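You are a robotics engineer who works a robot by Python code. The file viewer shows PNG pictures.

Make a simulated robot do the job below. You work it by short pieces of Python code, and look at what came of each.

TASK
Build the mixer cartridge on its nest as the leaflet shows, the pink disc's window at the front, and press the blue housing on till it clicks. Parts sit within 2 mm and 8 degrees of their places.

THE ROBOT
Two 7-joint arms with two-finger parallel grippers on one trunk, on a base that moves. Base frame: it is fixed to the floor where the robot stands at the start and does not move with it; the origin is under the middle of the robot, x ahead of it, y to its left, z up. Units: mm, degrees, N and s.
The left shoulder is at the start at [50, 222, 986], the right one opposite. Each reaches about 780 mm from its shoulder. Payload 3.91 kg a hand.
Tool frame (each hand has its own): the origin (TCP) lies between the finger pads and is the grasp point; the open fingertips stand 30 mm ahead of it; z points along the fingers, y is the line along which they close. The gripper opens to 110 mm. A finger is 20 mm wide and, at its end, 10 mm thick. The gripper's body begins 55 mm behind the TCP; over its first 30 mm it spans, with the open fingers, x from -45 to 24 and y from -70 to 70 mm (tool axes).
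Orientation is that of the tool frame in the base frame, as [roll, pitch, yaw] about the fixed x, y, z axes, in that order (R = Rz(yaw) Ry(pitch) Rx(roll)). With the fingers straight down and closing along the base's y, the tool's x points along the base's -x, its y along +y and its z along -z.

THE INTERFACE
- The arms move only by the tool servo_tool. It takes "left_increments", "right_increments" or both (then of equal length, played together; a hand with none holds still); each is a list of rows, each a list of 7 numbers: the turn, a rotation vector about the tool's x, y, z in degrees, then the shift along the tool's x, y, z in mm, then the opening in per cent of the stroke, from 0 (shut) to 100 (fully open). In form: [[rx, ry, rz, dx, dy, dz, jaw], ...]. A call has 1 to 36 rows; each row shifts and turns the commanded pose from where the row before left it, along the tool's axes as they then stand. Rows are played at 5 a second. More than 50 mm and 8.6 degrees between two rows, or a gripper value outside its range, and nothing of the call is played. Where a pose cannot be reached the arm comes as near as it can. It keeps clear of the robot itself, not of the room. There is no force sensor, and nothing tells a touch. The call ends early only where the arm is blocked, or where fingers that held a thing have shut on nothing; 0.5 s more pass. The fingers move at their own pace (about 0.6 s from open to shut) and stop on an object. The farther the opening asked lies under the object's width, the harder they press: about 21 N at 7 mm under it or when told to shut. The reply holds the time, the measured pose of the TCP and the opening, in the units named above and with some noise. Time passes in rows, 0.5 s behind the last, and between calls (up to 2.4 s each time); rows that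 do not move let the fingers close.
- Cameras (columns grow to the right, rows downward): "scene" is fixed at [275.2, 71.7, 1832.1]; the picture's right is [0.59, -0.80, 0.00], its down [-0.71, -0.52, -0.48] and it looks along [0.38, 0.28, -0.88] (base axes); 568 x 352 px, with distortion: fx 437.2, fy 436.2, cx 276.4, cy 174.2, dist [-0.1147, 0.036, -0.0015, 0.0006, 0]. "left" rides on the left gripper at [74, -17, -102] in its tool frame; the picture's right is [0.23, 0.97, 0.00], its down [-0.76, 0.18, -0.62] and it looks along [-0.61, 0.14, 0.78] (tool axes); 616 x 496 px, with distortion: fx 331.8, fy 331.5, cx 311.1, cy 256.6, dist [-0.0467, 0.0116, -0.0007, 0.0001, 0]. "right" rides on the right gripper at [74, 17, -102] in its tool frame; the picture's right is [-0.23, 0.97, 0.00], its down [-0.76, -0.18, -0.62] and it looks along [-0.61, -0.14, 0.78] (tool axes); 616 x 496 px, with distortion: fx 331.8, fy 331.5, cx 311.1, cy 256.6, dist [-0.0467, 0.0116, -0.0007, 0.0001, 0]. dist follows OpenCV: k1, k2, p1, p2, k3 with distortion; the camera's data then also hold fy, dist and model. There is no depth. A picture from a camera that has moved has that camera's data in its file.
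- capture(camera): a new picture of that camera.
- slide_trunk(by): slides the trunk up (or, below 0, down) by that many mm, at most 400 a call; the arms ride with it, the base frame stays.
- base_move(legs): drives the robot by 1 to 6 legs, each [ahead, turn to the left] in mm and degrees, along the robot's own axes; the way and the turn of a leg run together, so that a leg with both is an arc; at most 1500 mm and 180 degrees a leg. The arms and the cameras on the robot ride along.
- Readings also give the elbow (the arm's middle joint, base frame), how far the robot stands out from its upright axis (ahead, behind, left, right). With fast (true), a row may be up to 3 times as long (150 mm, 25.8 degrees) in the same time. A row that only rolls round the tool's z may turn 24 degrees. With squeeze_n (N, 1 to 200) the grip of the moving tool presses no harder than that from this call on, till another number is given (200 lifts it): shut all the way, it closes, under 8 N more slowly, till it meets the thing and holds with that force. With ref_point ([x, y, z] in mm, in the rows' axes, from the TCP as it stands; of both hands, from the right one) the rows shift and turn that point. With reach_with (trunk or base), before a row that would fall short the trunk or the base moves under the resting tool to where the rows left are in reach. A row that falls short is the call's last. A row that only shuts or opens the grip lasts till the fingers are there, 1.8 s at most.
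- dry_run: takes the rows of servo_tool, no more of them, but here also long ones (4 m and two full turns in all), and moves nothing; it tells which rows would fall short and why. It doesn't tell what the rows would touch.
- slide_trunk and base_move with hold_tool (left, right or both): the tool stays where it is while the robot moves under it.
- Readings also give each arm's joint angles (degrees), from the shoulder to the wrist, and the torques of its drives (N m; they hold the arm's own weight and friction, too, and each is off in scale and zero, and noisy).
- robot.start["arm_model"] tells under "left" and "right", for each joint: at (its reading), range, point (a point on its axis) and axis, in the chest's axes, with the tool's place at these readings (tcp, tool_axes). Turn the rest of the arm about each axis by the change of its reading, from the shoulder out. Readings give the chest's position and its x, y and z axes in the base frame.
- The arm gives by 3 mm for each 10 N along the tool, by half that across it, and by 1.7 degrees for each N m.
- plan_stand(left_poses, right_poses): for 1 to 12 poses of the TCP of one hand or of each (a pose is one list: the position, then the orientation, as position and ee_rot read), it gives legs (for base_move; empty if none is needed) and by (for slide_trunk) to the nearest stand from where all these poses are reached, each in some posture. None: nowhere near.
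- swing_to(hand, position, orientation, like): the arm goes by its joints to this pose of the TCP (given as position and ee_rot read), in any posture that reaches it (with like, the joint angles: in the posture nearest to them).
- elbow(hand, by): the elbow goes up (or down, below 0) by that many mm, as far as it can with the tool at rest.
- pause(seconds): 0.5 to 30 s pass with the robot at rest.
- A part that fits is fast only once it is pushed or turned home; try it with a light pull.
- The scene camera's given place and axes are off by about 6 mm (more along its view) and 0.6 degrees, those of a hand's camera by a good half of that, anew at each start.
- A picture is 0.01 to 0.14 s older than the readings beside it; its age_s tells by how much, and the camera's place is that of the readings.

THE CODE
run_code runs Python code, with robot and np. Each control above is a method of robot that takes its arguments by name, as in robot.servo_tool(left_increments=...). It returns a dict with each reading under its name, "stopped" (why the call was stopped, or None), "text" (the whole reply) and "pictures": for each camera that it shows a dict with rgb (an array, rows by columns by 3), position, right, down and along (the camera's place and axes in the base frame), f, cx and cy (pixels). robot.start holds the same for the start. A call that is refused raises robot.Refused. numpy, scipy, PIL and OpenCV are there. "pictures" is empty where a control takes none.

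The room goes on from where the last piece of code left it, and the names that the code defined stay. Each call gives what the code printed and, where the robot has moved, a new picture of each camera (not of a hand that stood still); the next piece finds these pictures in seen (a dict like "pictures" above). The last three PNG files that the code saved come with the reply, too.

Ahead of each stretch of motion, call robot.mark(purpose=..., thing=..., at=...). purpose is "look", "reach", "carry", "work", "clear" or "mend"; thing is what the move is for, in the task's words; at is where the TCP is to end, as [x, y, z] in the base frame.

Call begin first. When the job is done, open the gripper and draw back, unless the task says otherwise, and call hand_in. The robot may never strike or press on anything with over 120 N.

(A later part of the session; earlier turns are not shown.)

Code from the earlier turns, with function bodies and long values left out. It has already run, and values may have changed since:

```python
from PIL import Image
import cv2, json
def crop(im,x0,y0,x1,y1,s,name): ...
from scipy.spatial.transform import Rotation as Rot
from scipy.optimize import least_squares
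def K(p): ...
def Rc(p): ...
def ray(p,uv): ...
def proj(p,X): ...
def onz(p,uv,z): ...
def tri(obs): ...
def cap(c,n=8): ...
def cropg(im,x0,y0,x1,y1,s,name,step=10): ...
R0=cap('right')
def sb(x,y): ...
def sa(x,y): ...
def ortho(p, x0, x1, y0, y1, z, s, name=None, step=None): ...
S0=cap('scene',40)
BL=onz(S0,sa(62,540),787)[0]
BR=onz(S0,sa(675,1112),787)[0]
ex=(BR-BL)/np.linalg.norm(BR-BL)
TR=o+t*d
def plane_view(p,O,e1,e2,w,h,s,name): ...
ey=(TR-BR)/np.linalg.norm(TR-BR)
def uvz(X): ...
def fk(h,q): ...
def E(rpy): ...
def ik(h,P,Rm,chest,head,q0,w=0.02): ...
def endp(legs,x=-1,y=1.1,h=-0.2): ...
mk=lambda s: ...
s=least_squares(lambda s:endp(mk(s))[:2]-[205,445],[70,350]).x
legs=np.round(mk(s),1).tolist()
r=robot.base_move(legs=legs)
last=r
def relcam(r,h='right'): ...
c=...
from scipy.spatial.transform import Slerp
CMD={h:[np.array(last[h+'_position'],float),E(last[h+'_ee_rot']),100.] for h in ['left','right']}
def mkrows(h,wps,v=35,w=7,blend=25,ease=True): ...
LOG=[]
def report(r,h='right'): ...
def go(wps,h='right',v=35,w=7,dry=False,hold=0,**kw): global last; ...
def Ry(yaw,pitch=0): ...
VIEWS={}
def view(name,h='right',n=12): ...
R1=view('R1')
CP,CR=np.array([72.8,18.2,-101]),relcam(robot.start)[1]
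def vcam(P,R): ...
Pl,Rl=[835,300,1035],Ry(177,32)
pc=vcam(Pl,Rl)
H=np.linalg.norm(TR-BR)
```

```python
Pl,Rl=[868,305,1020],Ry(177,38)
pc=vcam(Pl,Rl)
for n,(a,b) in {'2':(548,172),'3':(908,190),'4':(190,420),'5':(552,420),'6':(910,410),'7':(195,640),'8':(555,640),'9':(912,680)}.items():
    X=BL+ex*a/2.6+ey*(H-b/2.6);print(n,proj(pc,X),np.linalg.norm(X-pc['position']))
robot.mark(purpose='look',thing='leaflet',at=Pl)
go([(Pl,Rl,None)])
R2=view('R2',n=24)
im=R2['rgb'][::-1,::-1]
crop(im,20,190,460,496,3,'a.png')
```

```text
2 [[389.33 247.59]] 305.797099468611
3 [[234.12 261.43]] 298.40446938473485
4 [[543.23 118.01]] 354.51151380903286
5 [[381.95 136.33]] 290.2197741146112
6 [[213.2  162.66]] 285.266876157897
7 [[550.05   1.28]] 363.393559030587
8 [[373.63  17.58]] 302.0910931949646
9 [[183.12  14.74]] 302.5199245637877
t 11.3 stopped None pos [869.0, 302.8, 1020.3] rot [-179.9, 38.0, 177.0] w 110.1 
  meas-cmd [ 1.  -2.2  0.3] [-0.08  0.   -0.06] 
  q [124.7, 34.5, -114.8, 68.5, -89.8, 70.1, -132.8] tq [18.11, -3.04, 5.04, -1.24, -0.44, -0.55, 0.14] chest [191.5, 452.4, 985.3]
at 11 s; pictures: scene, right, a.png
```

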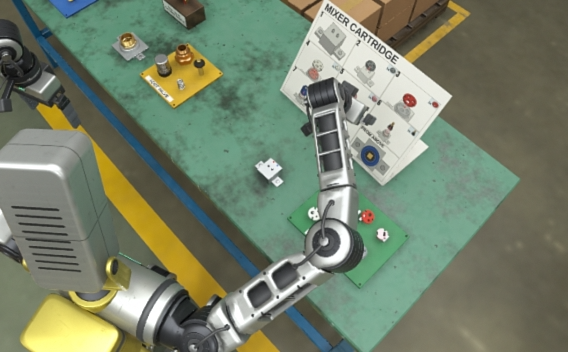

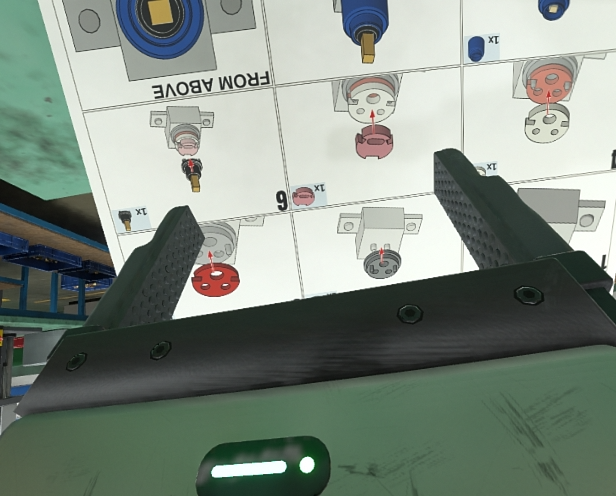

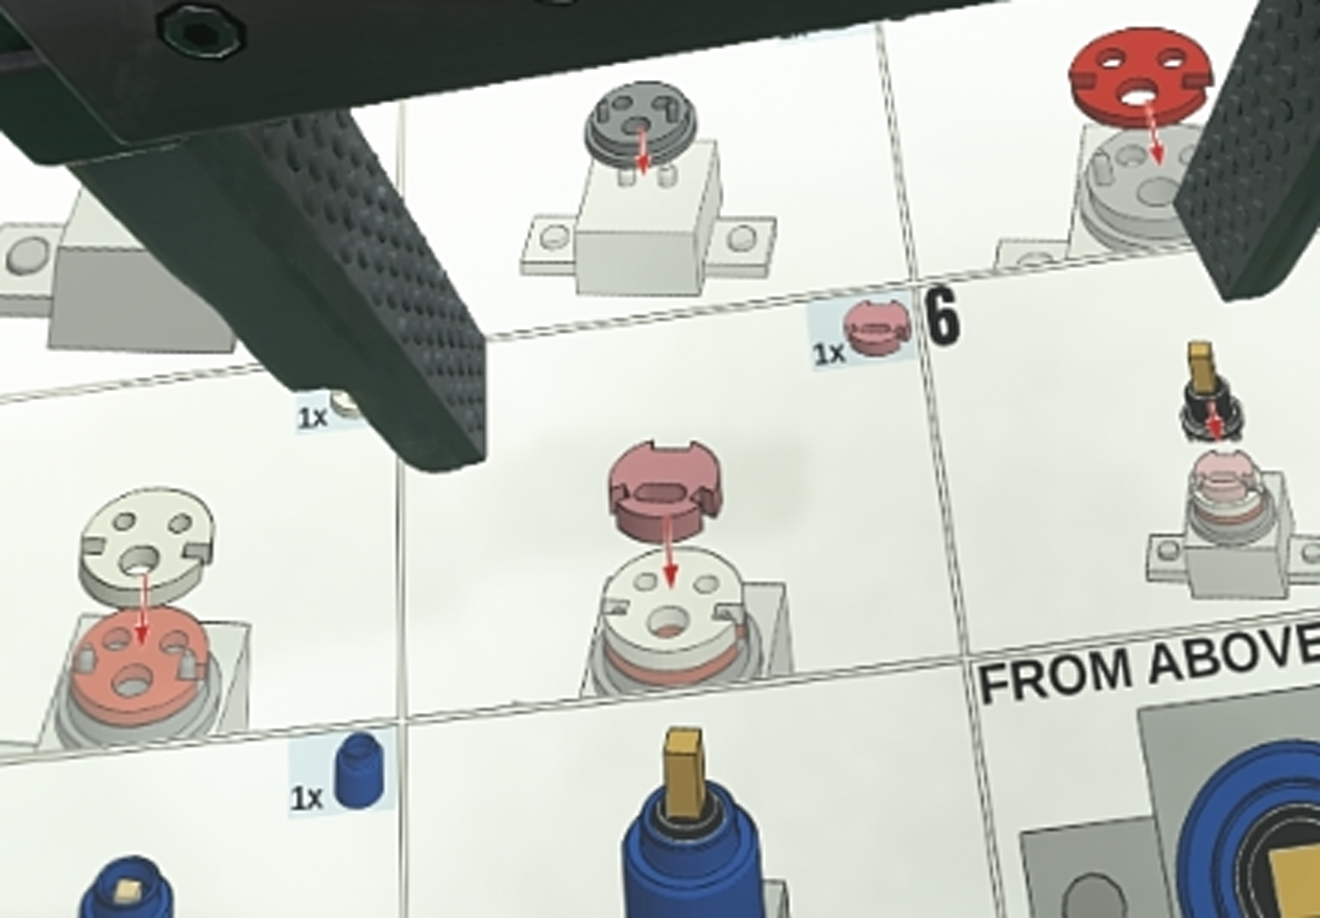

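```python
def tiles(im,cs,half,s,name,flip=True,cols=3,gamma=1):
    T=[]
    for (x,y) in cs:
        c=cv2.getRectSubPix(im.astype(np.float32),(2*half,2*half),(x-.5,y-.5))
        c=cv2.resize(c,None,fx=s,fy=s,interpolation=cv2.INTER_LANCZOS4)
        c=(np.clip(c,0,255)/255)**gamma*255
        T.append(c[::-1,::-1] if flip else c)
    while len(T)%cols:T.append(T[0]*0)
    Image.fromarray(np.vstack([np.hstack(T[i:i+cols]) for i in range(0,len(T),cols)]).astype(np.uint8)).save(name)
tiles(R2['rgb'],[(381,250),(217,260),(548,105),(372,117)],45,6,'a.png',cols=2)
tiles(R2['rgb'],[(190,170),(186,142),(126,220),(553,20)],25,11,'b.png',cols=2,gamma=.6)
print(R2['position'],R2['meas'][1].T@(R2['position']-R2['meas'][0]))
```

```text
[ 749.6  327.8 1054.8] [  73.75   18.54 -101.43]
at 11 s; pictures: a.png, b.png
```

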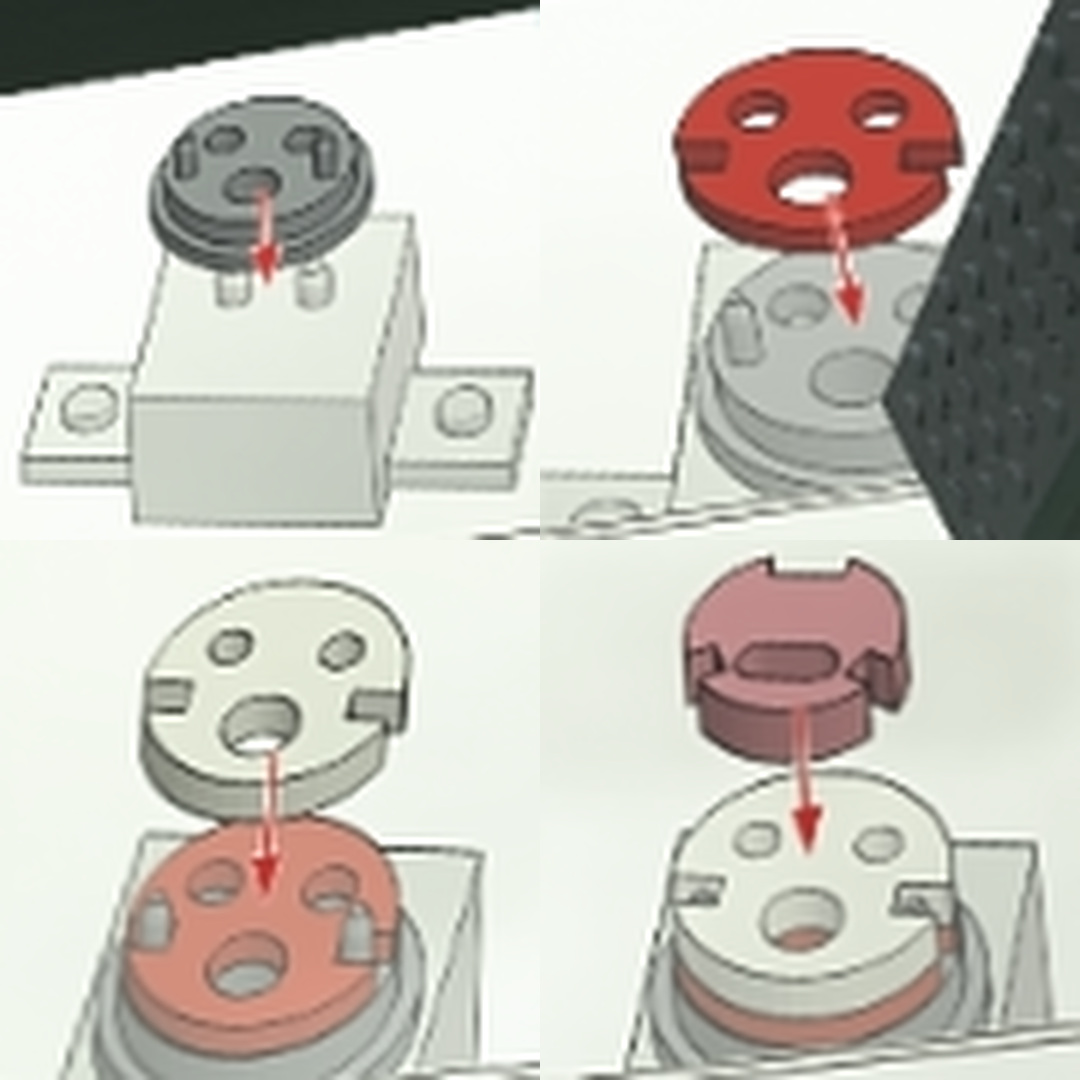

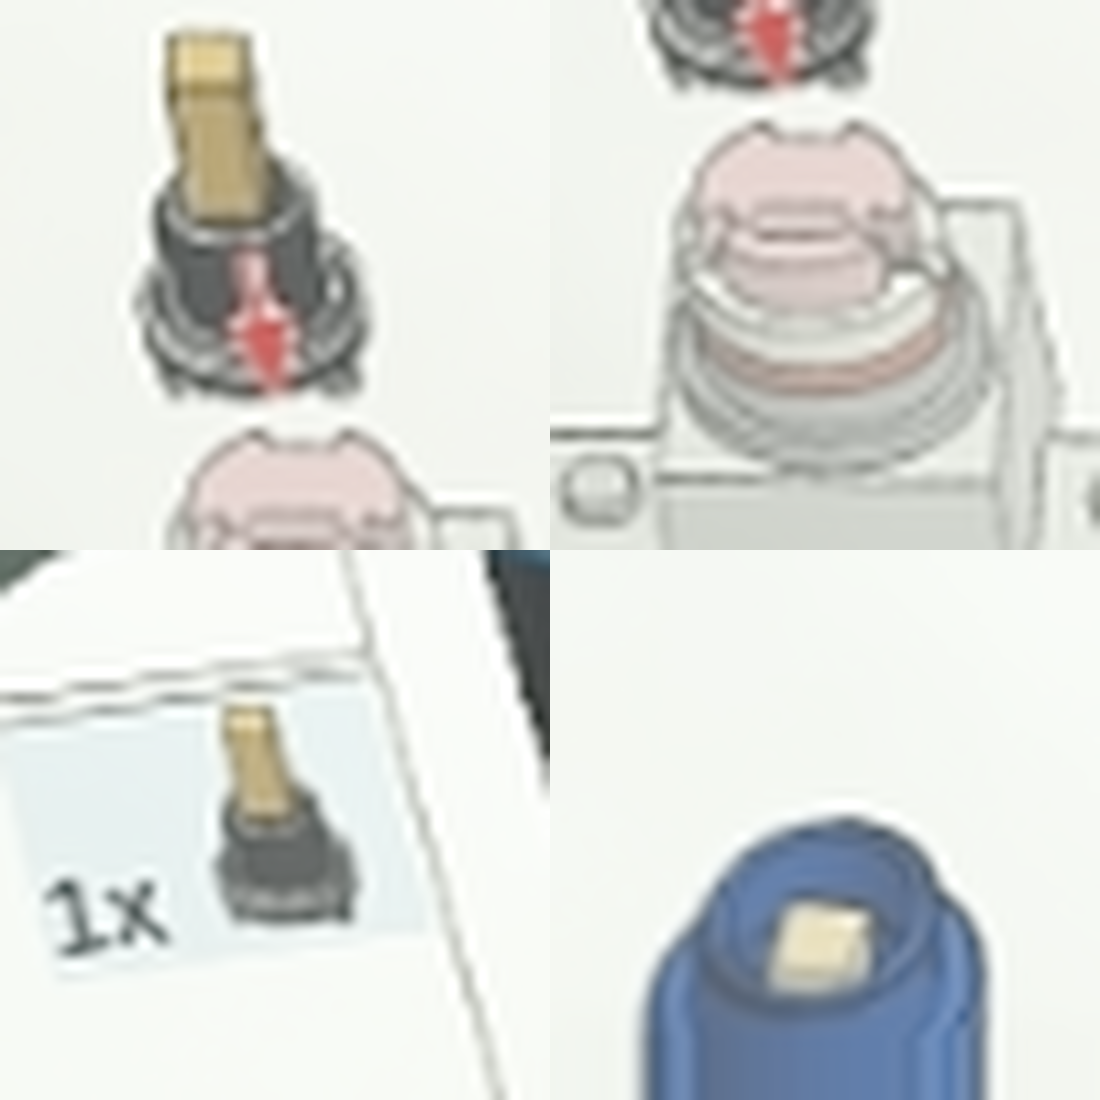

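```python
P,R=[722,168,945],Ry(165,0)
pc=vcam(P,R)
print(proj(pc,[[673,114,800],[745,89,800],[765,144,800],[769,214,835],[692,258,800],[692,182,840]]))
robot.mark(purpose='reach',thing='grey base',at=P)
go([(P,R,None)])
R3=view('R3',n=16)
print(R3['position'],R3['meas'][1].T@(R3['position']-R3['meas'][0]))
cropg(R3['rgb'],110,40,430,290,4,'a.png',20)
```

```text
[[208.4  100.46]
 [239.58 196.48]
 [309.16 187.18]
 [402.36 171.49]
 [417.28  10.8 ]
 [306.38  88.52]]
t 13.5 stopped None pos [722.2, 167.9, 945.8] rot [-180.0, 0.2, 165.1] w 110.1 
  meas-cmd [ 0.2 -0.1  0.8] [-0.05 -0.19  0.1 ] 
  q [129.1, 58.0, -118.4, 82.1, -71.5, 98.1, -133.3] tq [14.28, -8.53, 5.52, -0.55, 0.03, 0.03, 0.13] chest [191.5, 452.4, 985.0]
[ 655.7  205.  1047.2] [  73.45   18.75 -101.66]
at 13 s; pictures: scene, right, a.png
```

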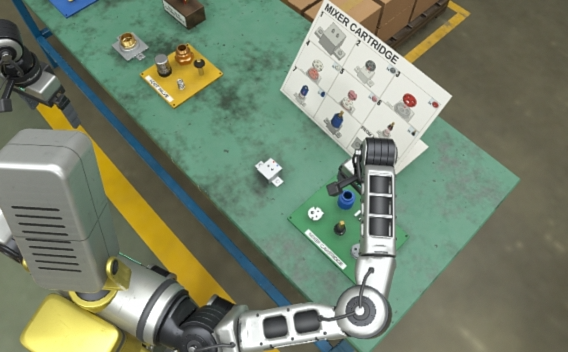

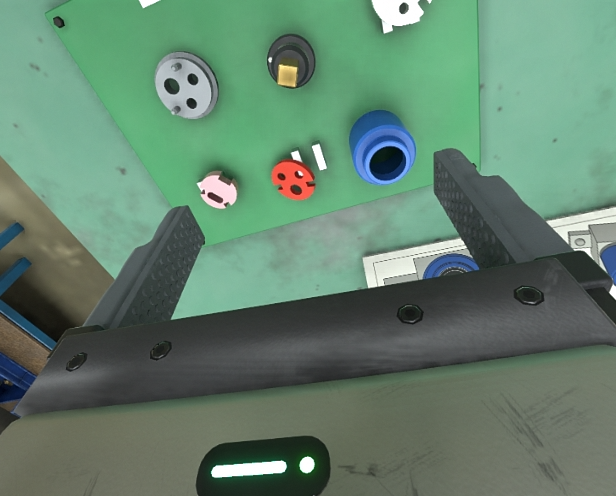

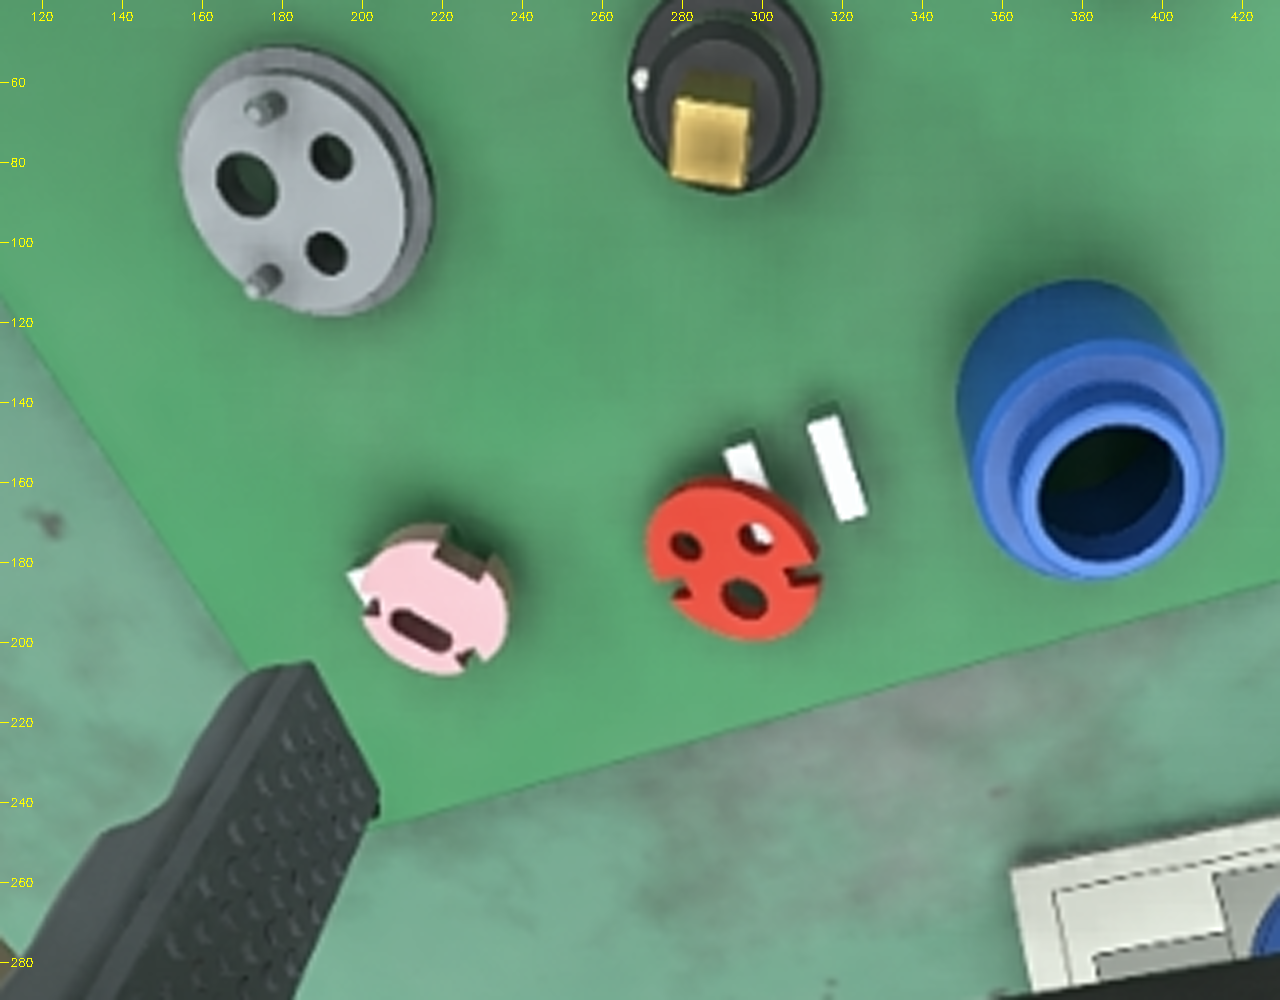

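```python
def r1(x,y): return (x/6-.5,80+y/6-.5)
def r3(x,y): return (110+x/4-.5,40+y/4-.5)
F={'g_big':(r1(227,357),r3(247,185)),'g_s1':(r1(297,369),r3(331,157)),'g_s2':(r1(279,420),r3(327,253)),'g_p1':(r1(238,335),r3(255,113)),'g_p2':(r1(205,428),r3(253,289)),
'r_big':(r1(570,754),r3(744,599)),'r_s1':(r1(531,702),r3(686,546)),'r_s2':(r1(578,719),r3(756,539)),
'p_win':(r1(288,682),r3(421,631)),'s_top':(r1(497,527),r3(710,142)),'s_dot':(r1(534,422),r3(641,78)),'b_top':(r1(772,805),r3(1112,494)),'rail':(r1(658,698),r3(837,468))}
X={}
for k,(a,b) in F.items():
    X[k],e=tri([(R1,a),(R3,b)]);print(k,X[k],e)
print(tri([(R1,r1(222,782)),(S0,sb(998,575))]),tri([(R3,(58.5,22.5)),(S0,sb(720,866))]),tri([(R3,(58.5,22.5)),(R0,(425,195.2))]))
ortho(R3,620,850,40,310,780,4,'a.png',20);
```

```text
g_big [653.63 101.88 810.26] [array([0.4, 0.2]), array([-0.8, -0.3])]
g_s1 [656.94 116.96 810.8 ] [array([0.5, 0.3]), array([-1. , -0.4])]
g_s2 [668.15 106.64 810.68] [array([0.5, 0.3]), array([-0.9, -0.4])]
g_p1 [646.56 113.54 818.16] [array([0.3, 0.2]), array([-0.7, -0.2])]
g_p2 [666.26  95.52 818.81] [array([0.4, 0.2]), array([-0.8, -0.3])]
r_big [756.19 137.01 811.57] [array([0.4, 0.9]), array([-1.1, -1.5])]
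r_s1 [742.21 132.08 809.52] [array([0.4, 0.8]), array([-1.1, -1.2])]
r_s2 [744.82 146.08 815.04] [array([0.5, 1. ]), array([-1.3, -1.6])]
p_win [731.01  78.45 815.49] [array([0.6, 0.6]), array([-1.2, -0.8])]
s_top [678.56 177.84 853.69] [array([0.6, 0.7]), array([-1.6, -1.3])]
s_dot [670.79 167.41 813.34] [array([0.6, 0.6]), array([-1.4, -1. ])]
b_top [751.13 207.83 848.87] [array([0.3, 1. ]), array([-1.2, -2. ])]
rail [742.   165.02 809.98] [array([0.3, 0.7]), array([-0.9, -1.1])]
(array([767.15,  37.06, 808.67]), [array([0.9, 3.6]), array([-1.1,  2. ])]) (array([596.73,  68.47, 815.63]), [array([0. , 3.1]), array([-0.7,  0.1])]) (array([592.02,  62.4 , 802.38]), [array([ 0. , -0.9]), array([-0.2,  0.3])])
at 13 s; pictures: a.png
```

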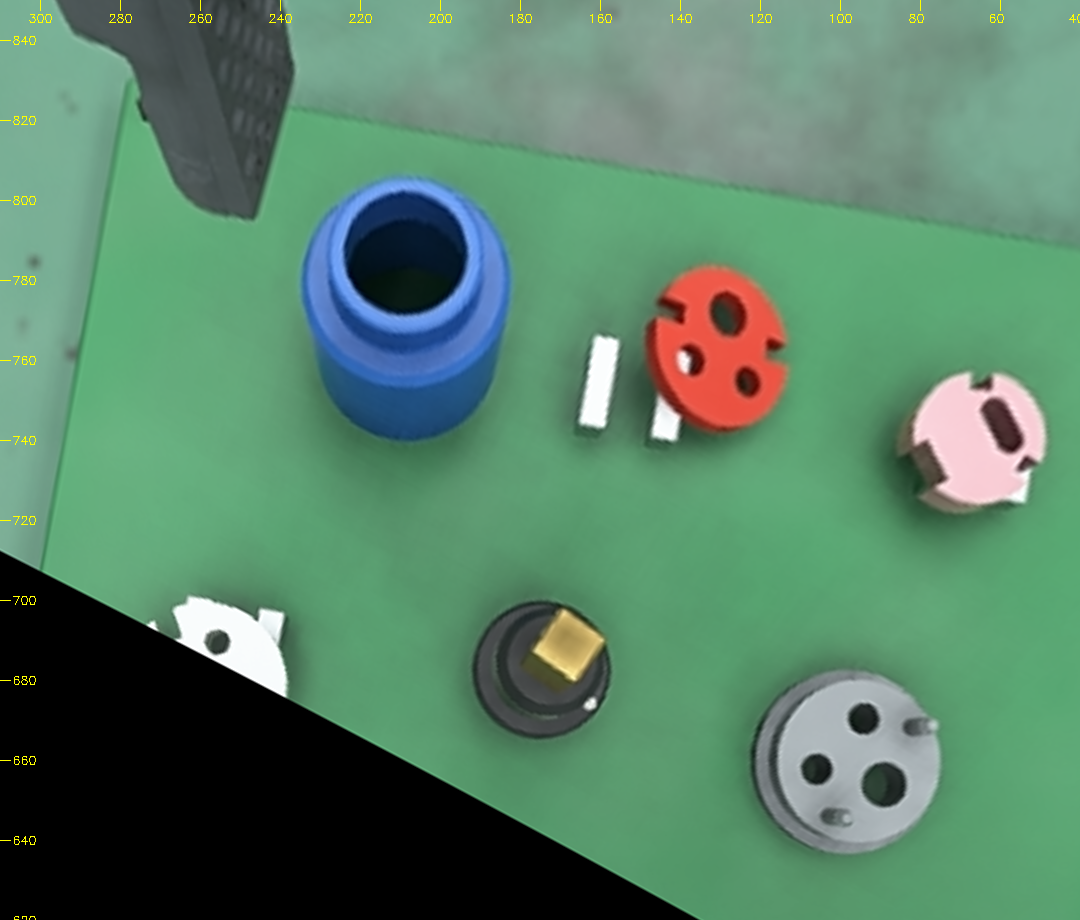

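```python
CP=np.array([73.3,18.4,-101.3])
with np.printoptions(precision=4):
  for k,v in VIEWS.items(): print(k,np.degrees(Rot.from_matrix((Rc(v)@v['meas'][1]).T@CR).as_rotvec()),np.degrees(Rot.from_matrix((Rc(v)@v['cmd'][1]).T@CR).as_rotvec()),v['cmd'][1].T@(v['position']-v['cmd'][0]))
pc=vcam([0,0,0],np.eye(3))
print(proj(pc,[[10,55,30],[-10,55,30],[10,-55,30],[-10,-55,30]]))
cropg(R2['rgb'],410,130,530,280,8,'a.png',10)
cropg(R2['rgb'],110,190,230,330,8,'b.png',10)
```

```text
R1 [-0.0508  0.0282 -0.1223] [-0.0508  0.0282 -0.1223] [  72.672    18.197  -101.5684]
R2 [-0.0761  0.1707 -0.1183] [ 0.0239  0.1708 -0.1181] [  72.6879   16.5722 -100.9518]
R3 [-0.0706 -0.0355 -0.1405] [-0.0706 -0.2355 -0.2406] [  73.6172   18.5796 -102.2   ]
[[432.8  158.83]
 [433.27 200.51]
 [187.62 211.45]
 [205.77 245.36]]
at 13 s; pictures: a.png, b.png
```

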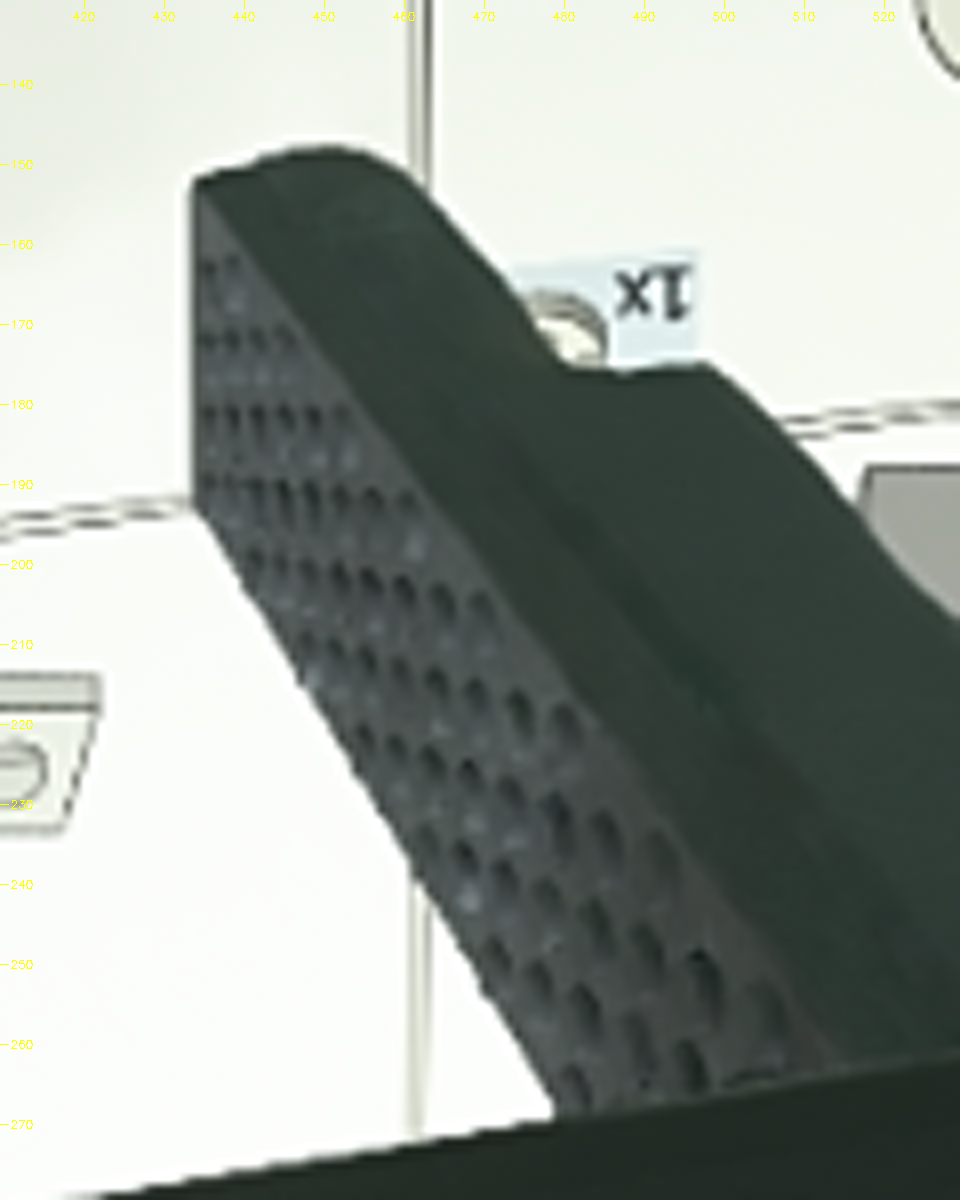

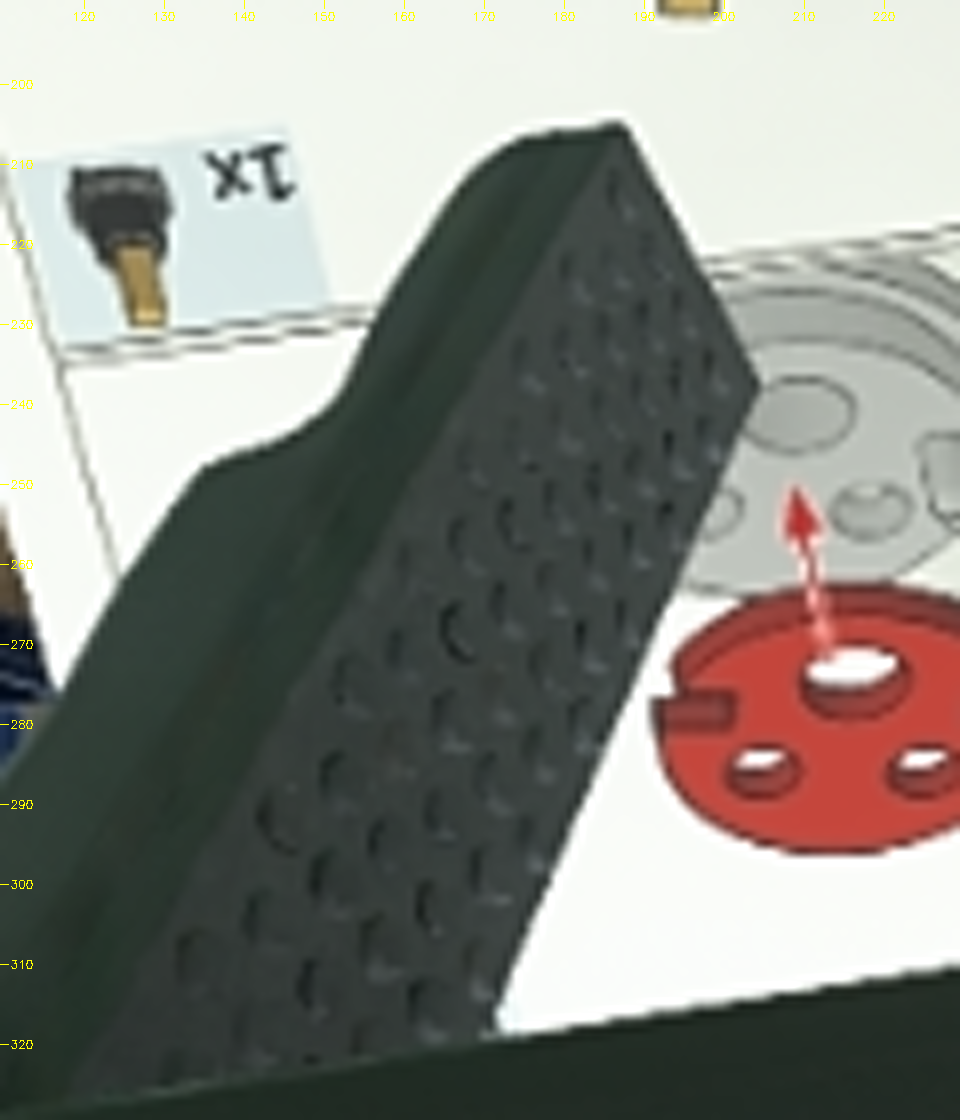

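```python
P,R=[661,107,875],Ry(138,0)
robot.mark(purpose='reach',thing='grey base',at=P)
go([(P,R,52)],v=30)
R4=view('R4',n=16)
print(R4['position'],R4['meas'][1].T@(R4['position']-R4['meas'][0]))
cropg(R4['rgb'],210,70,410,250,6,'a.png',10)
```

```text
t 14.8 stopped None pos [660.9, 107.0, 875.5] rot [-179.9, 0.0, 138.3] w 52.0 
  meas-cmd [-0.1  0.   0.5] [-0.07  0.07  0.3 ] 
  q [130.8, 78.2, -121.9, 100.0, -81.0, 96.7, -106.7] tq [9.79, -10.72, 5.98, 0.31, 0.11, 0.09, 0.11] chest [191.6, 452.3, 985.0]
[615.6 170.  977.1] [  75.73   16.73 -101.63]
at 15 s; pictures: scene, right, a.png
```

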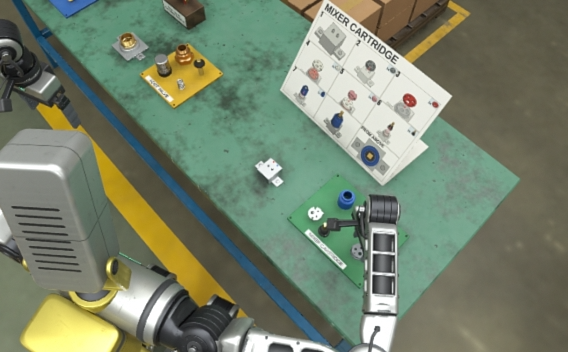

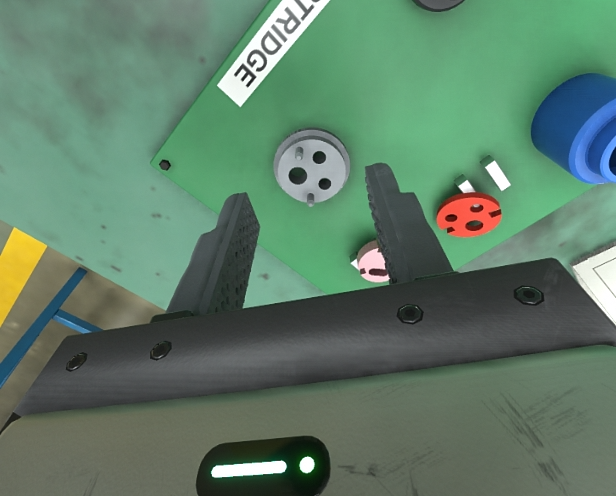

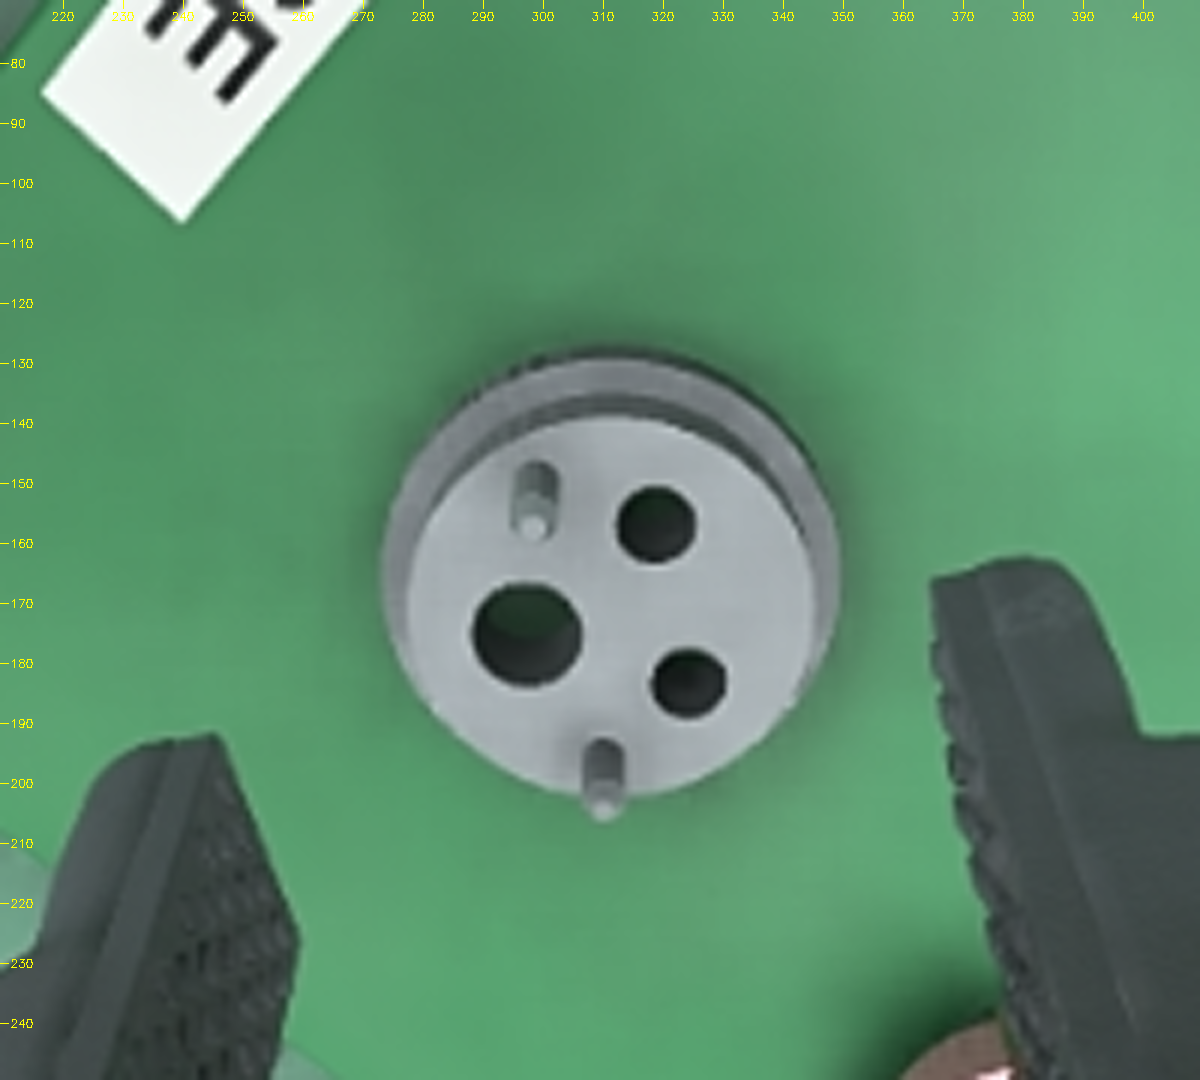

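```python
from scipy.ndimage import map_coordinates, gaussian_filter
PAR={};PRI={};BLK={}
def par(n,val,sig):
    PAR[n]=np.array(val,float).ravel().copy();PRI[n]=(PAR[n].copy(),np.broadcast_to(np.array(sig,float),PAR[n].shape).copy())
def rv(d): return cv2.Rodrigues(np.radians(np.array(d,float)))[0]
CP=np.array([74.,17.4,-101.6])
par('he',np.zeros(6),[4,4,4,.5,.5,.5]);par('bias',[0],.3)
def addview(n,s=(.6,.12)):
    v=VIEWS[n];v['P0']=(v['cmd'][0]+v['meas'][0])/2;v['R0']=Rot.from_matrix([v['cmd'][1],v['meas'][1]]).mean().as_matrix()
    par('v'+n,np.zeros(6),[s[0]]*3+[s[1]]*3)
def tool(n):
    v=VIEWS[n];d=PAR['v'+n];return v['P0']+d[:3],rv(d[3:])@v['R0']
INT=dict(R4)
def pj_tool(Xt):
    he=PAR['he'];c=(Xt-CP-he[:3])@(CR@rv(he[3:]).T).T
    x=c[:,0]/c[:,2];y=c[:,1]/c[:,2];k1,k2,p1,p2,k3=INT['dist'];r2=x*x+y*y;k=1+k1*r2+k2*r2**2
    return np.c_[INT['f']*(x*k+2*p1*x*y+p2*(r2+2*x*x))+INT['cx'],INT['fy']*(y*k+p1*(r2+2*y*y)+2*p2*x*y)+INT['cy']]
def pj(n,X):
    P,R=tool(n);return pj_tool((np.array(X,float).reshape(-1,3)-P)@R)
def camat(P,R,base=None):
    he=PAR['he'];p=dict(base or INT);p['position']=np.array(P)+R@(CP+he[:3]);p['right'],p['down'],p['along']=CR@rv(he[3:]).T@R.T;return p
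def cam(n): return camat(*tool(n),VIEWS[n])
FLIP=np.diag([1.,-1,-1])
def opose(o,n):
    a=PAR[o];R=rv([a[3],a[4],0])@rv([0,0,a[5]])
    if o.startswith('h_'):
        P,Rt=tool(n);return P+Rt@FLIP@a[:3],Rt@FLIP@R   # held: frame x=tool x, z up
    return a[:3],R
def solve(keys=None,free=None,it=6,verbose=False):
    keys=list(BLK) if keys is None else keys
    names=sorted({n for k in keys for n in BLK[k][0] if free is None or n in free});off={};N=0
    for n in names: off[n]=N;N+=len(PAR[n])
    for _ in range(it):
        Hm=np.zeros((N,N));g=np.zeros(N)
        for n in names:
            m,s=PRI[n];i=np.arange(off[n],off[n]+len(m));Hm[i,i]+=1/s**2;g[i]+=(PAR[n]-m)/s**2
        for k in keys:
            ns,f,sig,c=BLK[k];r0=f();J=[];ix=[]
            for n in dict.fromkeys(ns):
                if n not in off: continue
                for j in range(len(PAR[n])):
                    PAR[n][j]+=1e-4;J.append((f()-r0)/1e-4);PAR[n][j]-=1e-4;ix.append(off[n]+j)
            if not ix: continue
            J=np.array(J).T;w=1/(1+(r0/c)**2)/sig**2
            Hm[np.ix_(ix,ix)]+=J.T@(J*w[:,None]);g[ix]+=J.T@(w*r0)
        d=-np.linalg.solve(Hm,g)
        for n in names: PAR[n]+=d[off[n]:off[n]+len(PAR[n])]
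        if np.abs(d).max()<3e-3: break
    C=np.linalg.inv(Hm);global SD
    SD={n:np.sqrt(np.diag(C)[off[n]:off[n]+len(PAR[n])]) for n in names}
def show(*ns):
    for n in ns: print(n,PAR[n],'+-',SD.get(n))
def rms(f=''):
    print({k:(len(BLK[k][1]()),round(float(np.median(np.abs(BLK[k][1]()))*1.48),2)) for k in BLK if f in k})
def gmask(w):
    m=np.ones((496,616),np.uint8)
    cv2.fillPoly(m,[np.array([(0,345),(60,322),(550,250),(590,245),(616,260),(616,496),(0,496)])],0)
    for s in (1,-1):
        for (z0,z1,t) in [(30.5,5,11),(12,-55,19)]:
            pts=np.array([[x,s*(w/2+y),z] for x in(-10.5,10.5) for y in (-.3,t) for z in (z0,z1)])
            cv2.fillConvexPoly(m,cv2.convexHull(np.round(pj_tool(pts)).astype(np.int32)),0)
    m[:2]=0;m[:,:2]=0;m[:,-2:]=0
    return cv2.erode(m,np.ones((5,5),np.uint8))
def circ(cx,cy,z,r,t): return np.c_[cx+r*np.cos(t),cy+r*np.sin(t),np.full(len(t),z)]
def seg(a,b,t): a=np.array(a,float);return a+np.outer(t,np.array(b)-a)
MODEL={}  # shape -> list of (name, fn(s,t), t0,t1, vis) ; vis: None, or min cos of the outward normal to the camera
DBG={}
def edges(n,o,sh,rng=2.5,only=None,skip=(),thr=6,keep=None,sig=.35):
    v=VIEWS[n];m=gmask(v['meas'][2]);P,R=opose(o,n);cp=R.T@(cam(n)['position']-P);items=[];Q=[];NN=[];SG=[]
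    for name,fn,t0,t1,vis in MODEL[sh]:
        if (only and name not in only) or name in skip: continue
        s=PAR[sh];tt=np.linspace(t0,t1,40);L=np.linalg.norm(np.diff(pj(n,fn(s,tt)@R.T+P),axis=0),axis=1).sum()
        k=max(2,int(L/2));t=t0+(np.arange(k)+.5)/k*(t1-t0)
        Xo=fn(s,t);X2=fn(s,t+1e-3);u=pj(n,Xo@R.T+P);d=pj(n,X2@R.T+P)-u;d/=np.linalg.norm(d,axis=1)[:,None];nr=np.c_[d[:,1],-d[:,0]]
        ok=(u[:,0]>3)&(u[:,0]<612)&(u[:,1]>3)&(u[:,1]<490)
        ok[ok]&=m[np.round(u[ok,1]).astype(int),np.round(u[ok,0]).astype(int)]>0
        if vis is not None:
            T=X2-Xo;no=np.c_[T[:,1],-T[:,0]];no/=np.linalg.norm(no,axis=1)[:,None];c=(cp-Xo)[:,:2];c/=np.linalg.norm(c,axis=1)[:,None];cs=(no*c).sum(1)
            ok&=(cs>vis) if np.isscalar(vis) else (cs>vis[0])&(cs<vis[1])
        if keep is not None: ok&=keep(name,Xo,u)
        ss=np.arange(-rng-.5,rng+.501,.125);pts=u[:,None,:]+ss[None,:,None]*nr[:,None,:]
        if 'spl' not in v:
            from scipy.ndimage import spline_filter
            v['spl']=[spline_filter(v['rgb'][...,c]) for c in range(3)]
        I=np.mean([np.stack([map_coordinates(v['spl'][c],[pts[...,1]+e*d[:,1:2],pts[...,0]+e*d[:,0:1]],order=3,prefilter=False,mode='nearest') for c in range(3)],-1) for e in(-.7,0,.7)],0)
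        G=I[:,8:]-I[:,:-8];Gm=np.linalg.norm(G,axis=2);sc=ss[4:-4]
        pk=np.zeros_like(Gm,bool);pk[:,1:-1]=(Gm[:,1:-1]>=Gm[:,2:])&(Gm[:,1:-1]>Gm[:,:-2])
        sco=Gm*pk*np.exp(-.5*(sc/rng/.7)**2);j=sco.argmax(1);i=np.arange(k);ok&=sco[i,j]>thr
        if not ok.any(): continue
        items.append((fn,t[ok]));Q.append((u+sc[j][:,None]*nr)[ok]);NN.append(nr[ok]);SG.append(np.clip(G[i,j].mean(1)/60,-1,1)[ok])
    key='e:%s:%s:%s'%(n,o,sh)
    if not items: BLK.pop(key,None);return
    Q=np.vstack(Q);NN=np.vstack(NN);SG=np.concatenate(SG)
    def f():
        P,R=opose(o,n);return ((pj(n,np.vstack([fn(PAR[sh],t) for fn,t in items])@R.T+P)-Q)*NN).sum(1)-PAR['bias'][0]*SG
    BLK[key]=(['he','v'+n,o,sh,'bias'],f,sig,.4);DBG[key]=Q
def overlay(n,objs,name=None,s=7,half=60,c=None,gamma=1):
    v=VIEWS[n]
    if c is None: c=pj(n,opose(objs[0][0],n)[0])[0]
    x0,y0=int(c[0])-half,int(c[1])-half
    im=np.pad(v['rgb'],((200,200),(200,200),(0,0)))[y0+200:y0+200+2*half,x0+200:x0+200+2*half]
    im=((np.clip(cv2.resize(im,None,fx=s,fy=s,interpolation=cv2.INTER_CUBIC),0,255)/255)**gamma*255).astype(np.uint8)
    for o,sh in objs:
        P,R=opose(o,n)
        for nm,fn,t0,t1,vis in MODEL[sh]:
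            u=(pj(n,fn(PAR[sh],np.linspace(t0,t1,60))@R.T+P)-[x0,y0]+.5)*s-.5
            cv2.polylines(im,[np.round(u*16).astype(np.int32)],False,(0,255,255),1,cv2.LINE_AA,4)
        for q in DBG.get('e:%s:%s:%s'%(n,o,sh),[]): cv2.circle(im,tuple(np.round((q-[x0,y0]+.5)*s-.5).astype(int).tolist()),1,(255,0,255),-1)
    if name: Image.fromarray(im).save(name)
    return im
def pt(n,name,uv,sig=.3):
    uv=np.array(uv,float);BLK['p:%s:%s'%(n,name)]=(['he','v'+n,name],lambda:pj(n,PAR[name])[0]-uv,sig,1.)
def opt(n,o,sh,fn,uv,tag,sig=.3):
    uv=np.array(uv,float)
    def f():
        P,R=opose(o,n);return pj(n,P+R@np.array(fn(PAR[sh]),float))[0]-uv
    BLK['q:%s:%s:%s'%(n,o,tag)]=(['he','v'+n,o,sh],f,sig,1.)
par('fing',[10,0,30],[.5,.4,.3])
FO=[(110.1,1,1,(433.5,151.8)),(110.1,-1,1,(433.5,192.3)),(110.1,1,-1,(187.5,204.6)),(110.1,-1,-1,(204.6,237.6)),(52,1,1,(364.6,165.8)),(52,1,-1,(245.8,191.5)),(52,-1,-1,(259.6,226.2))]
def ff():
    a,b,c=PAR['fing'];return (pj_tool(np.array([[sx*a,sy*(w/2+b),c] for w,sx,sy,_ in FO]))-np.array([o[3] for o in FO])).ravel()
BLK['fing']=(['he','fing'],ff,.3,1.5)
solve(it=20);show('he','fing');print(ff())
for n in ['R1','R2','R3','R4']: addview(n)
TP=2*np.pi
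def holes(): return [('big',lambda s,t:circ(s[1],0,0,s[2],t),0,TP,None),('s1',lambda s,t:circ(-s[3],s[4],0,s[5],t),0,TP,None),('s2',lambda s,t:circ(-s[3],-s[4],0,s[5],t),0,TP,None)]
par('G',[17.7,7.2,4.8,6.1,7.6,3.4,20.3,5,8.5,2.2,13.3,8],2)
MODEL['G']=[('rim',lambda s,t:circ(0,0,0,s[0],t),0,TP,None)]+holes()+[('fl',lambda s,t:circ(0,0,-s[7],s[6],t),0,TP,-.1),('hb',lambda s,t:circ(0,0,-s[7],s[0],t),0,TP,.8),('fb',lambda s,t:circ(0,0,-s[8],s[6],t),0,TP,.85)]
def r4(x,y): return (210+x/6-.5,70+y/6-.5)
F4={'g_big':r4(527,635),'g_s1':r4(656,524),'g_s2':r4(689,683),'g_p1':r4(534,527),'g_p2':r4(604,809)}
for k in F4: print(k,tri([(cam('R1'),F[k][0]),(cam('R3'),F[k][1]),(cam('R4'),F4[k])]))
```

```text
he [-2.12  0.49 -3.07  0.03 -0.18 -0.17] +- [1.02 0.75 0.77 0.24 0.42 0.13]
fing [ 9.7   0.83 30.02] +- [0.07 0.16 0.3 ]
[-0.12 -0.12  0.15 -0.11 -0.23 -0.15  0.02 -0.13 -0.11  0.27  0.21  0.01
  0.1   0.24]
g_big (array([656.18, 101.56, 815.39]), [array([-0.3,  0.4]), array([0.8, 1. ]), array([-1.3, -1.8])])
g_s1 (array([659.5 , 116.43, 815.64]), [array([-0.2,  0.4]), array([0.7, 1. ]), array([-1.4, -1.8])])
g_s2 (array([670.56, 106.33, 815.93]), [array([-0.3,  0.4]), array([0.6, 0.9]), array([-1.1, -1.8])])
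g_p1 (array([649.32, 112.99, 823.03]), [array([-0.3,  0.4]), array([1.1, 1.5]), array([-1.9, -2.5])])
g_p2 (array([668.63,  95.72, 824.83]), [array([-0.4,  0.5]), array([0.7, 1. ]), array([-1.3, -2.2])])
at 15 s; pictures: none, as the robot has not moved
```

```python
par('grey',[661,107,814,0,0,228],[20,20,20,.03,.03,20])
for n,pts in [('R1',{k:F[k][0] for k in F4}),('R3',{k:F[k][1] for k in F4}),('R4',F4)]:
    opt(n,'grey','G',lambda s:[s[1],0,0],pts['g_big'],'big')
    opt(n,'grey','G',lambda s:[-s[3],-s[4],0],pts['g_s1'],'s1')
    opt(n,'grey','G',lambda s:[-s[3],s[4],0],pts['g_s2'],'s2')
    opt(n,'grey','G',lambda s:[s[9],-s[10],s[11]],pts['g_p1'],'p1',.5)
    opt(n,'grey','G',lambda s:[s[9],s[10],s[11]],pts['g_p2'],'p2',.5)
def blob(n,uv,r,dark=True):
    g=VIEWS[n]['rgb'][...,1];u=np.array(uv,float);Y,Xx=np.mgrid[:496,:616]
    for i in range(4):
        d=np.hypot(Xx-u[0],Y-u[1]);bg=np.median(g[(d>r)&(d<r+2)]);w=np.clip((bg-g)/bg*2.5-.25,0,1)*(d<=r);u=np.array([(w*Xx).sum(),(w*Y).sum()])/w.sum()
    return u
# tray frame: origin at its centre on the top face, x to the back
par('tray',[700,165,805,0,0,-9.9],[20,20,20,.02,.02,5])
par('T',[87,119,.6, -92,-76,62,-62,.1],[5,5,.5,8,8,8,8,.1])
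SC={'FL':(-1,1),'FR':(-1,-1),'BR':(1,-1),'BL':(1,1)}
def screw(n,k,uv,r):
    u=blob(n,uv,r);a,b=SC[k];opt(n,'tray','T',lambda s:[a*s[0],b*s[1],s[2]],u,k,.15);return u
print(screw('R1','FL',r1(1065,208),4),screw('R1','BR',r1(222,782),3),screw('R3','FR',(58.5,22.5),8),screw('R4','FR',(165,164.5),8))
for n,u,i,j in [('R1',r1(177,76),3,6),('R1',r1(199,147),4,6),('R1',r1(813,160),3,5),('R1',r1(823,228),4,5),('R4',r4(40,93),3,6),('R4',r4(182,224),4,6)]:
    opt(n,'tray','T',lambda s,i=i,j=j:[s[i],s[j],s[7]],u,'l%d%d'%(i,j),.4)
MODEL['T']=[('l%d'%k,(lambda s,t,a=a,b=b:seg([s[a[0]],s[a[1]],s[7]],[s[b[0]],s[b[1]],s[7]],t)),.06,.94,None) for k,(a,b) in enumerate([((3,5),(3,6)),((3,6),(4,6)),((4,6),(4,5)),((4,5),(3,5))])]
for k in ['r_big','r_s1','r_s2','p_win','s_top','s_dot','b_top','rail']:
    par(k,X[k],50);pt('R1',k,F[k][0]);pt('R3',k,F[k][1])
solve(it=25);show('he','vR1','vR3','vR4','grey','tray','T','G');rms()
cropg(R4['rgb'],340,140,540,290,6,'a.png',10)
```

```text
[177.12 114.15] [ 36.49 210.07] [58.51 21.63] [164.6  164.43]
he [-1.85  0.77 -2.85  0.13 -0.3  -0.15] +- [0.52 0.41 0.59 0.13 0.19 0.09]
vR1 [ 0.24 -0.18  0.33 -0.06  0.01  0.02] +- [0.55 0.58 0.57 0.1  0.11 0.1 ]
vR3 [ 0.3  -0.14 -0.25 -0.   -0.04  0.06] +- [0.44 0.44 0.47 0.11 0.11 0.09]
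vR4 [-0.55  0.32 -0.09 -0.01  0.03 -0.01] +- [0.45 0.47 0.51 0.12 0.12 0.1 ]
grey [660.72 107.49 818.17  -0.    -0.   227.25] +- [0.96 1.07 1.08 0.03 0.03 0.37]
tray [702.07 163.45 808.31  -0.    -0.    -9.98] +- [0.85 0.94 1.32 0.02 0.02 0.16]
T [ 87.88 117.92   0.54 -90.84 -76.77  65.36 -65.15   0.1 ] +- [0.49 0.36 0.48 0.57 0.51 0.49 0.34 0.1 ]
G [17.7   6.78  4.8   6.21  7.49  3.4  20.3   5.    8.5   2.73 13.14  9.06] +- [2.   1.16 2.   1.16 0.09 2.   2.   2.   2.   1.16 0.15 0.36]
{'fing': (14, 0.23), 'q:R1:grey:big': (2, 0.1), 'q:R1:grey:s1': (2, 0.06), 'q:R1:grey:s2': (2, 0.16), 'q:R1:grey:p1': (2, 0.68), 'q:R1:grey:p2': (2, 0.09), 'q:R3:grey:big': (2, 0.05), 'q:R3:grey:s1': (2, 0.07), 'q:R3:grey:s2': (2, 0.05), 'q:R3:grey:p1': (2, 0.2), 'q:R3:grey:p2': (2, 0.19), 'q:R4:grey:big': (2, 0.01), 'q:R4:grey:s1': (2, 0.05), 'q:R4:grey:s2': (2, 0.05), 'q:R4:grey:p1': (2, 0.33), 'q:R4:grey:p2': (2, 0.21), 'q:R1:tray:FL': (2, 0.05), 'q:R1:tray:BR': (2, 0.08), 'q:R3:tray:FR': (2, 0.0), 'q:R4:tray:FR': (2, 0.03), 'q:R1:tray:l36': (2, 0.29), 'q:R1:tray:l46': (2, 0.14), 'q:R1:tray:l35': (2, 0.14), 'q:R1:tray:l45': (2, 0.12), 'q:R4:tray:l36': (2, 0.11), 'q:R4:tray:l46': (2, 0.04), 'p:R1:r_big': (2, 0.07), 'p:R3:r_big': (2, 0.04), 'p:R1:r_s1': (2, 0.03), 'p:R3:r_s1': (2, 0.02), 'p:R1:r_s2': (2, 0.25), 'p:R3:r_s2': (2, 0.14), 'p:R1:p_win': (2, 0.02), 'p:R3:p_win': (2, 0.01), 'p:R1:s_top': (2, 0.18), 'p:R3:s_top': (2, 0.08), 'p:R1:s_dot': (2, 0.11), 'p:R3:s_dot': (2, 0.05), 'p:R1:b_top': (2, 0.08), 'p:R3:b_top': (2, 0.04), 'p:R1:rail': (2, 0.26), 'p:R3:rail': (2, 0.14)}
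at 15 s; pictures: a.png
```

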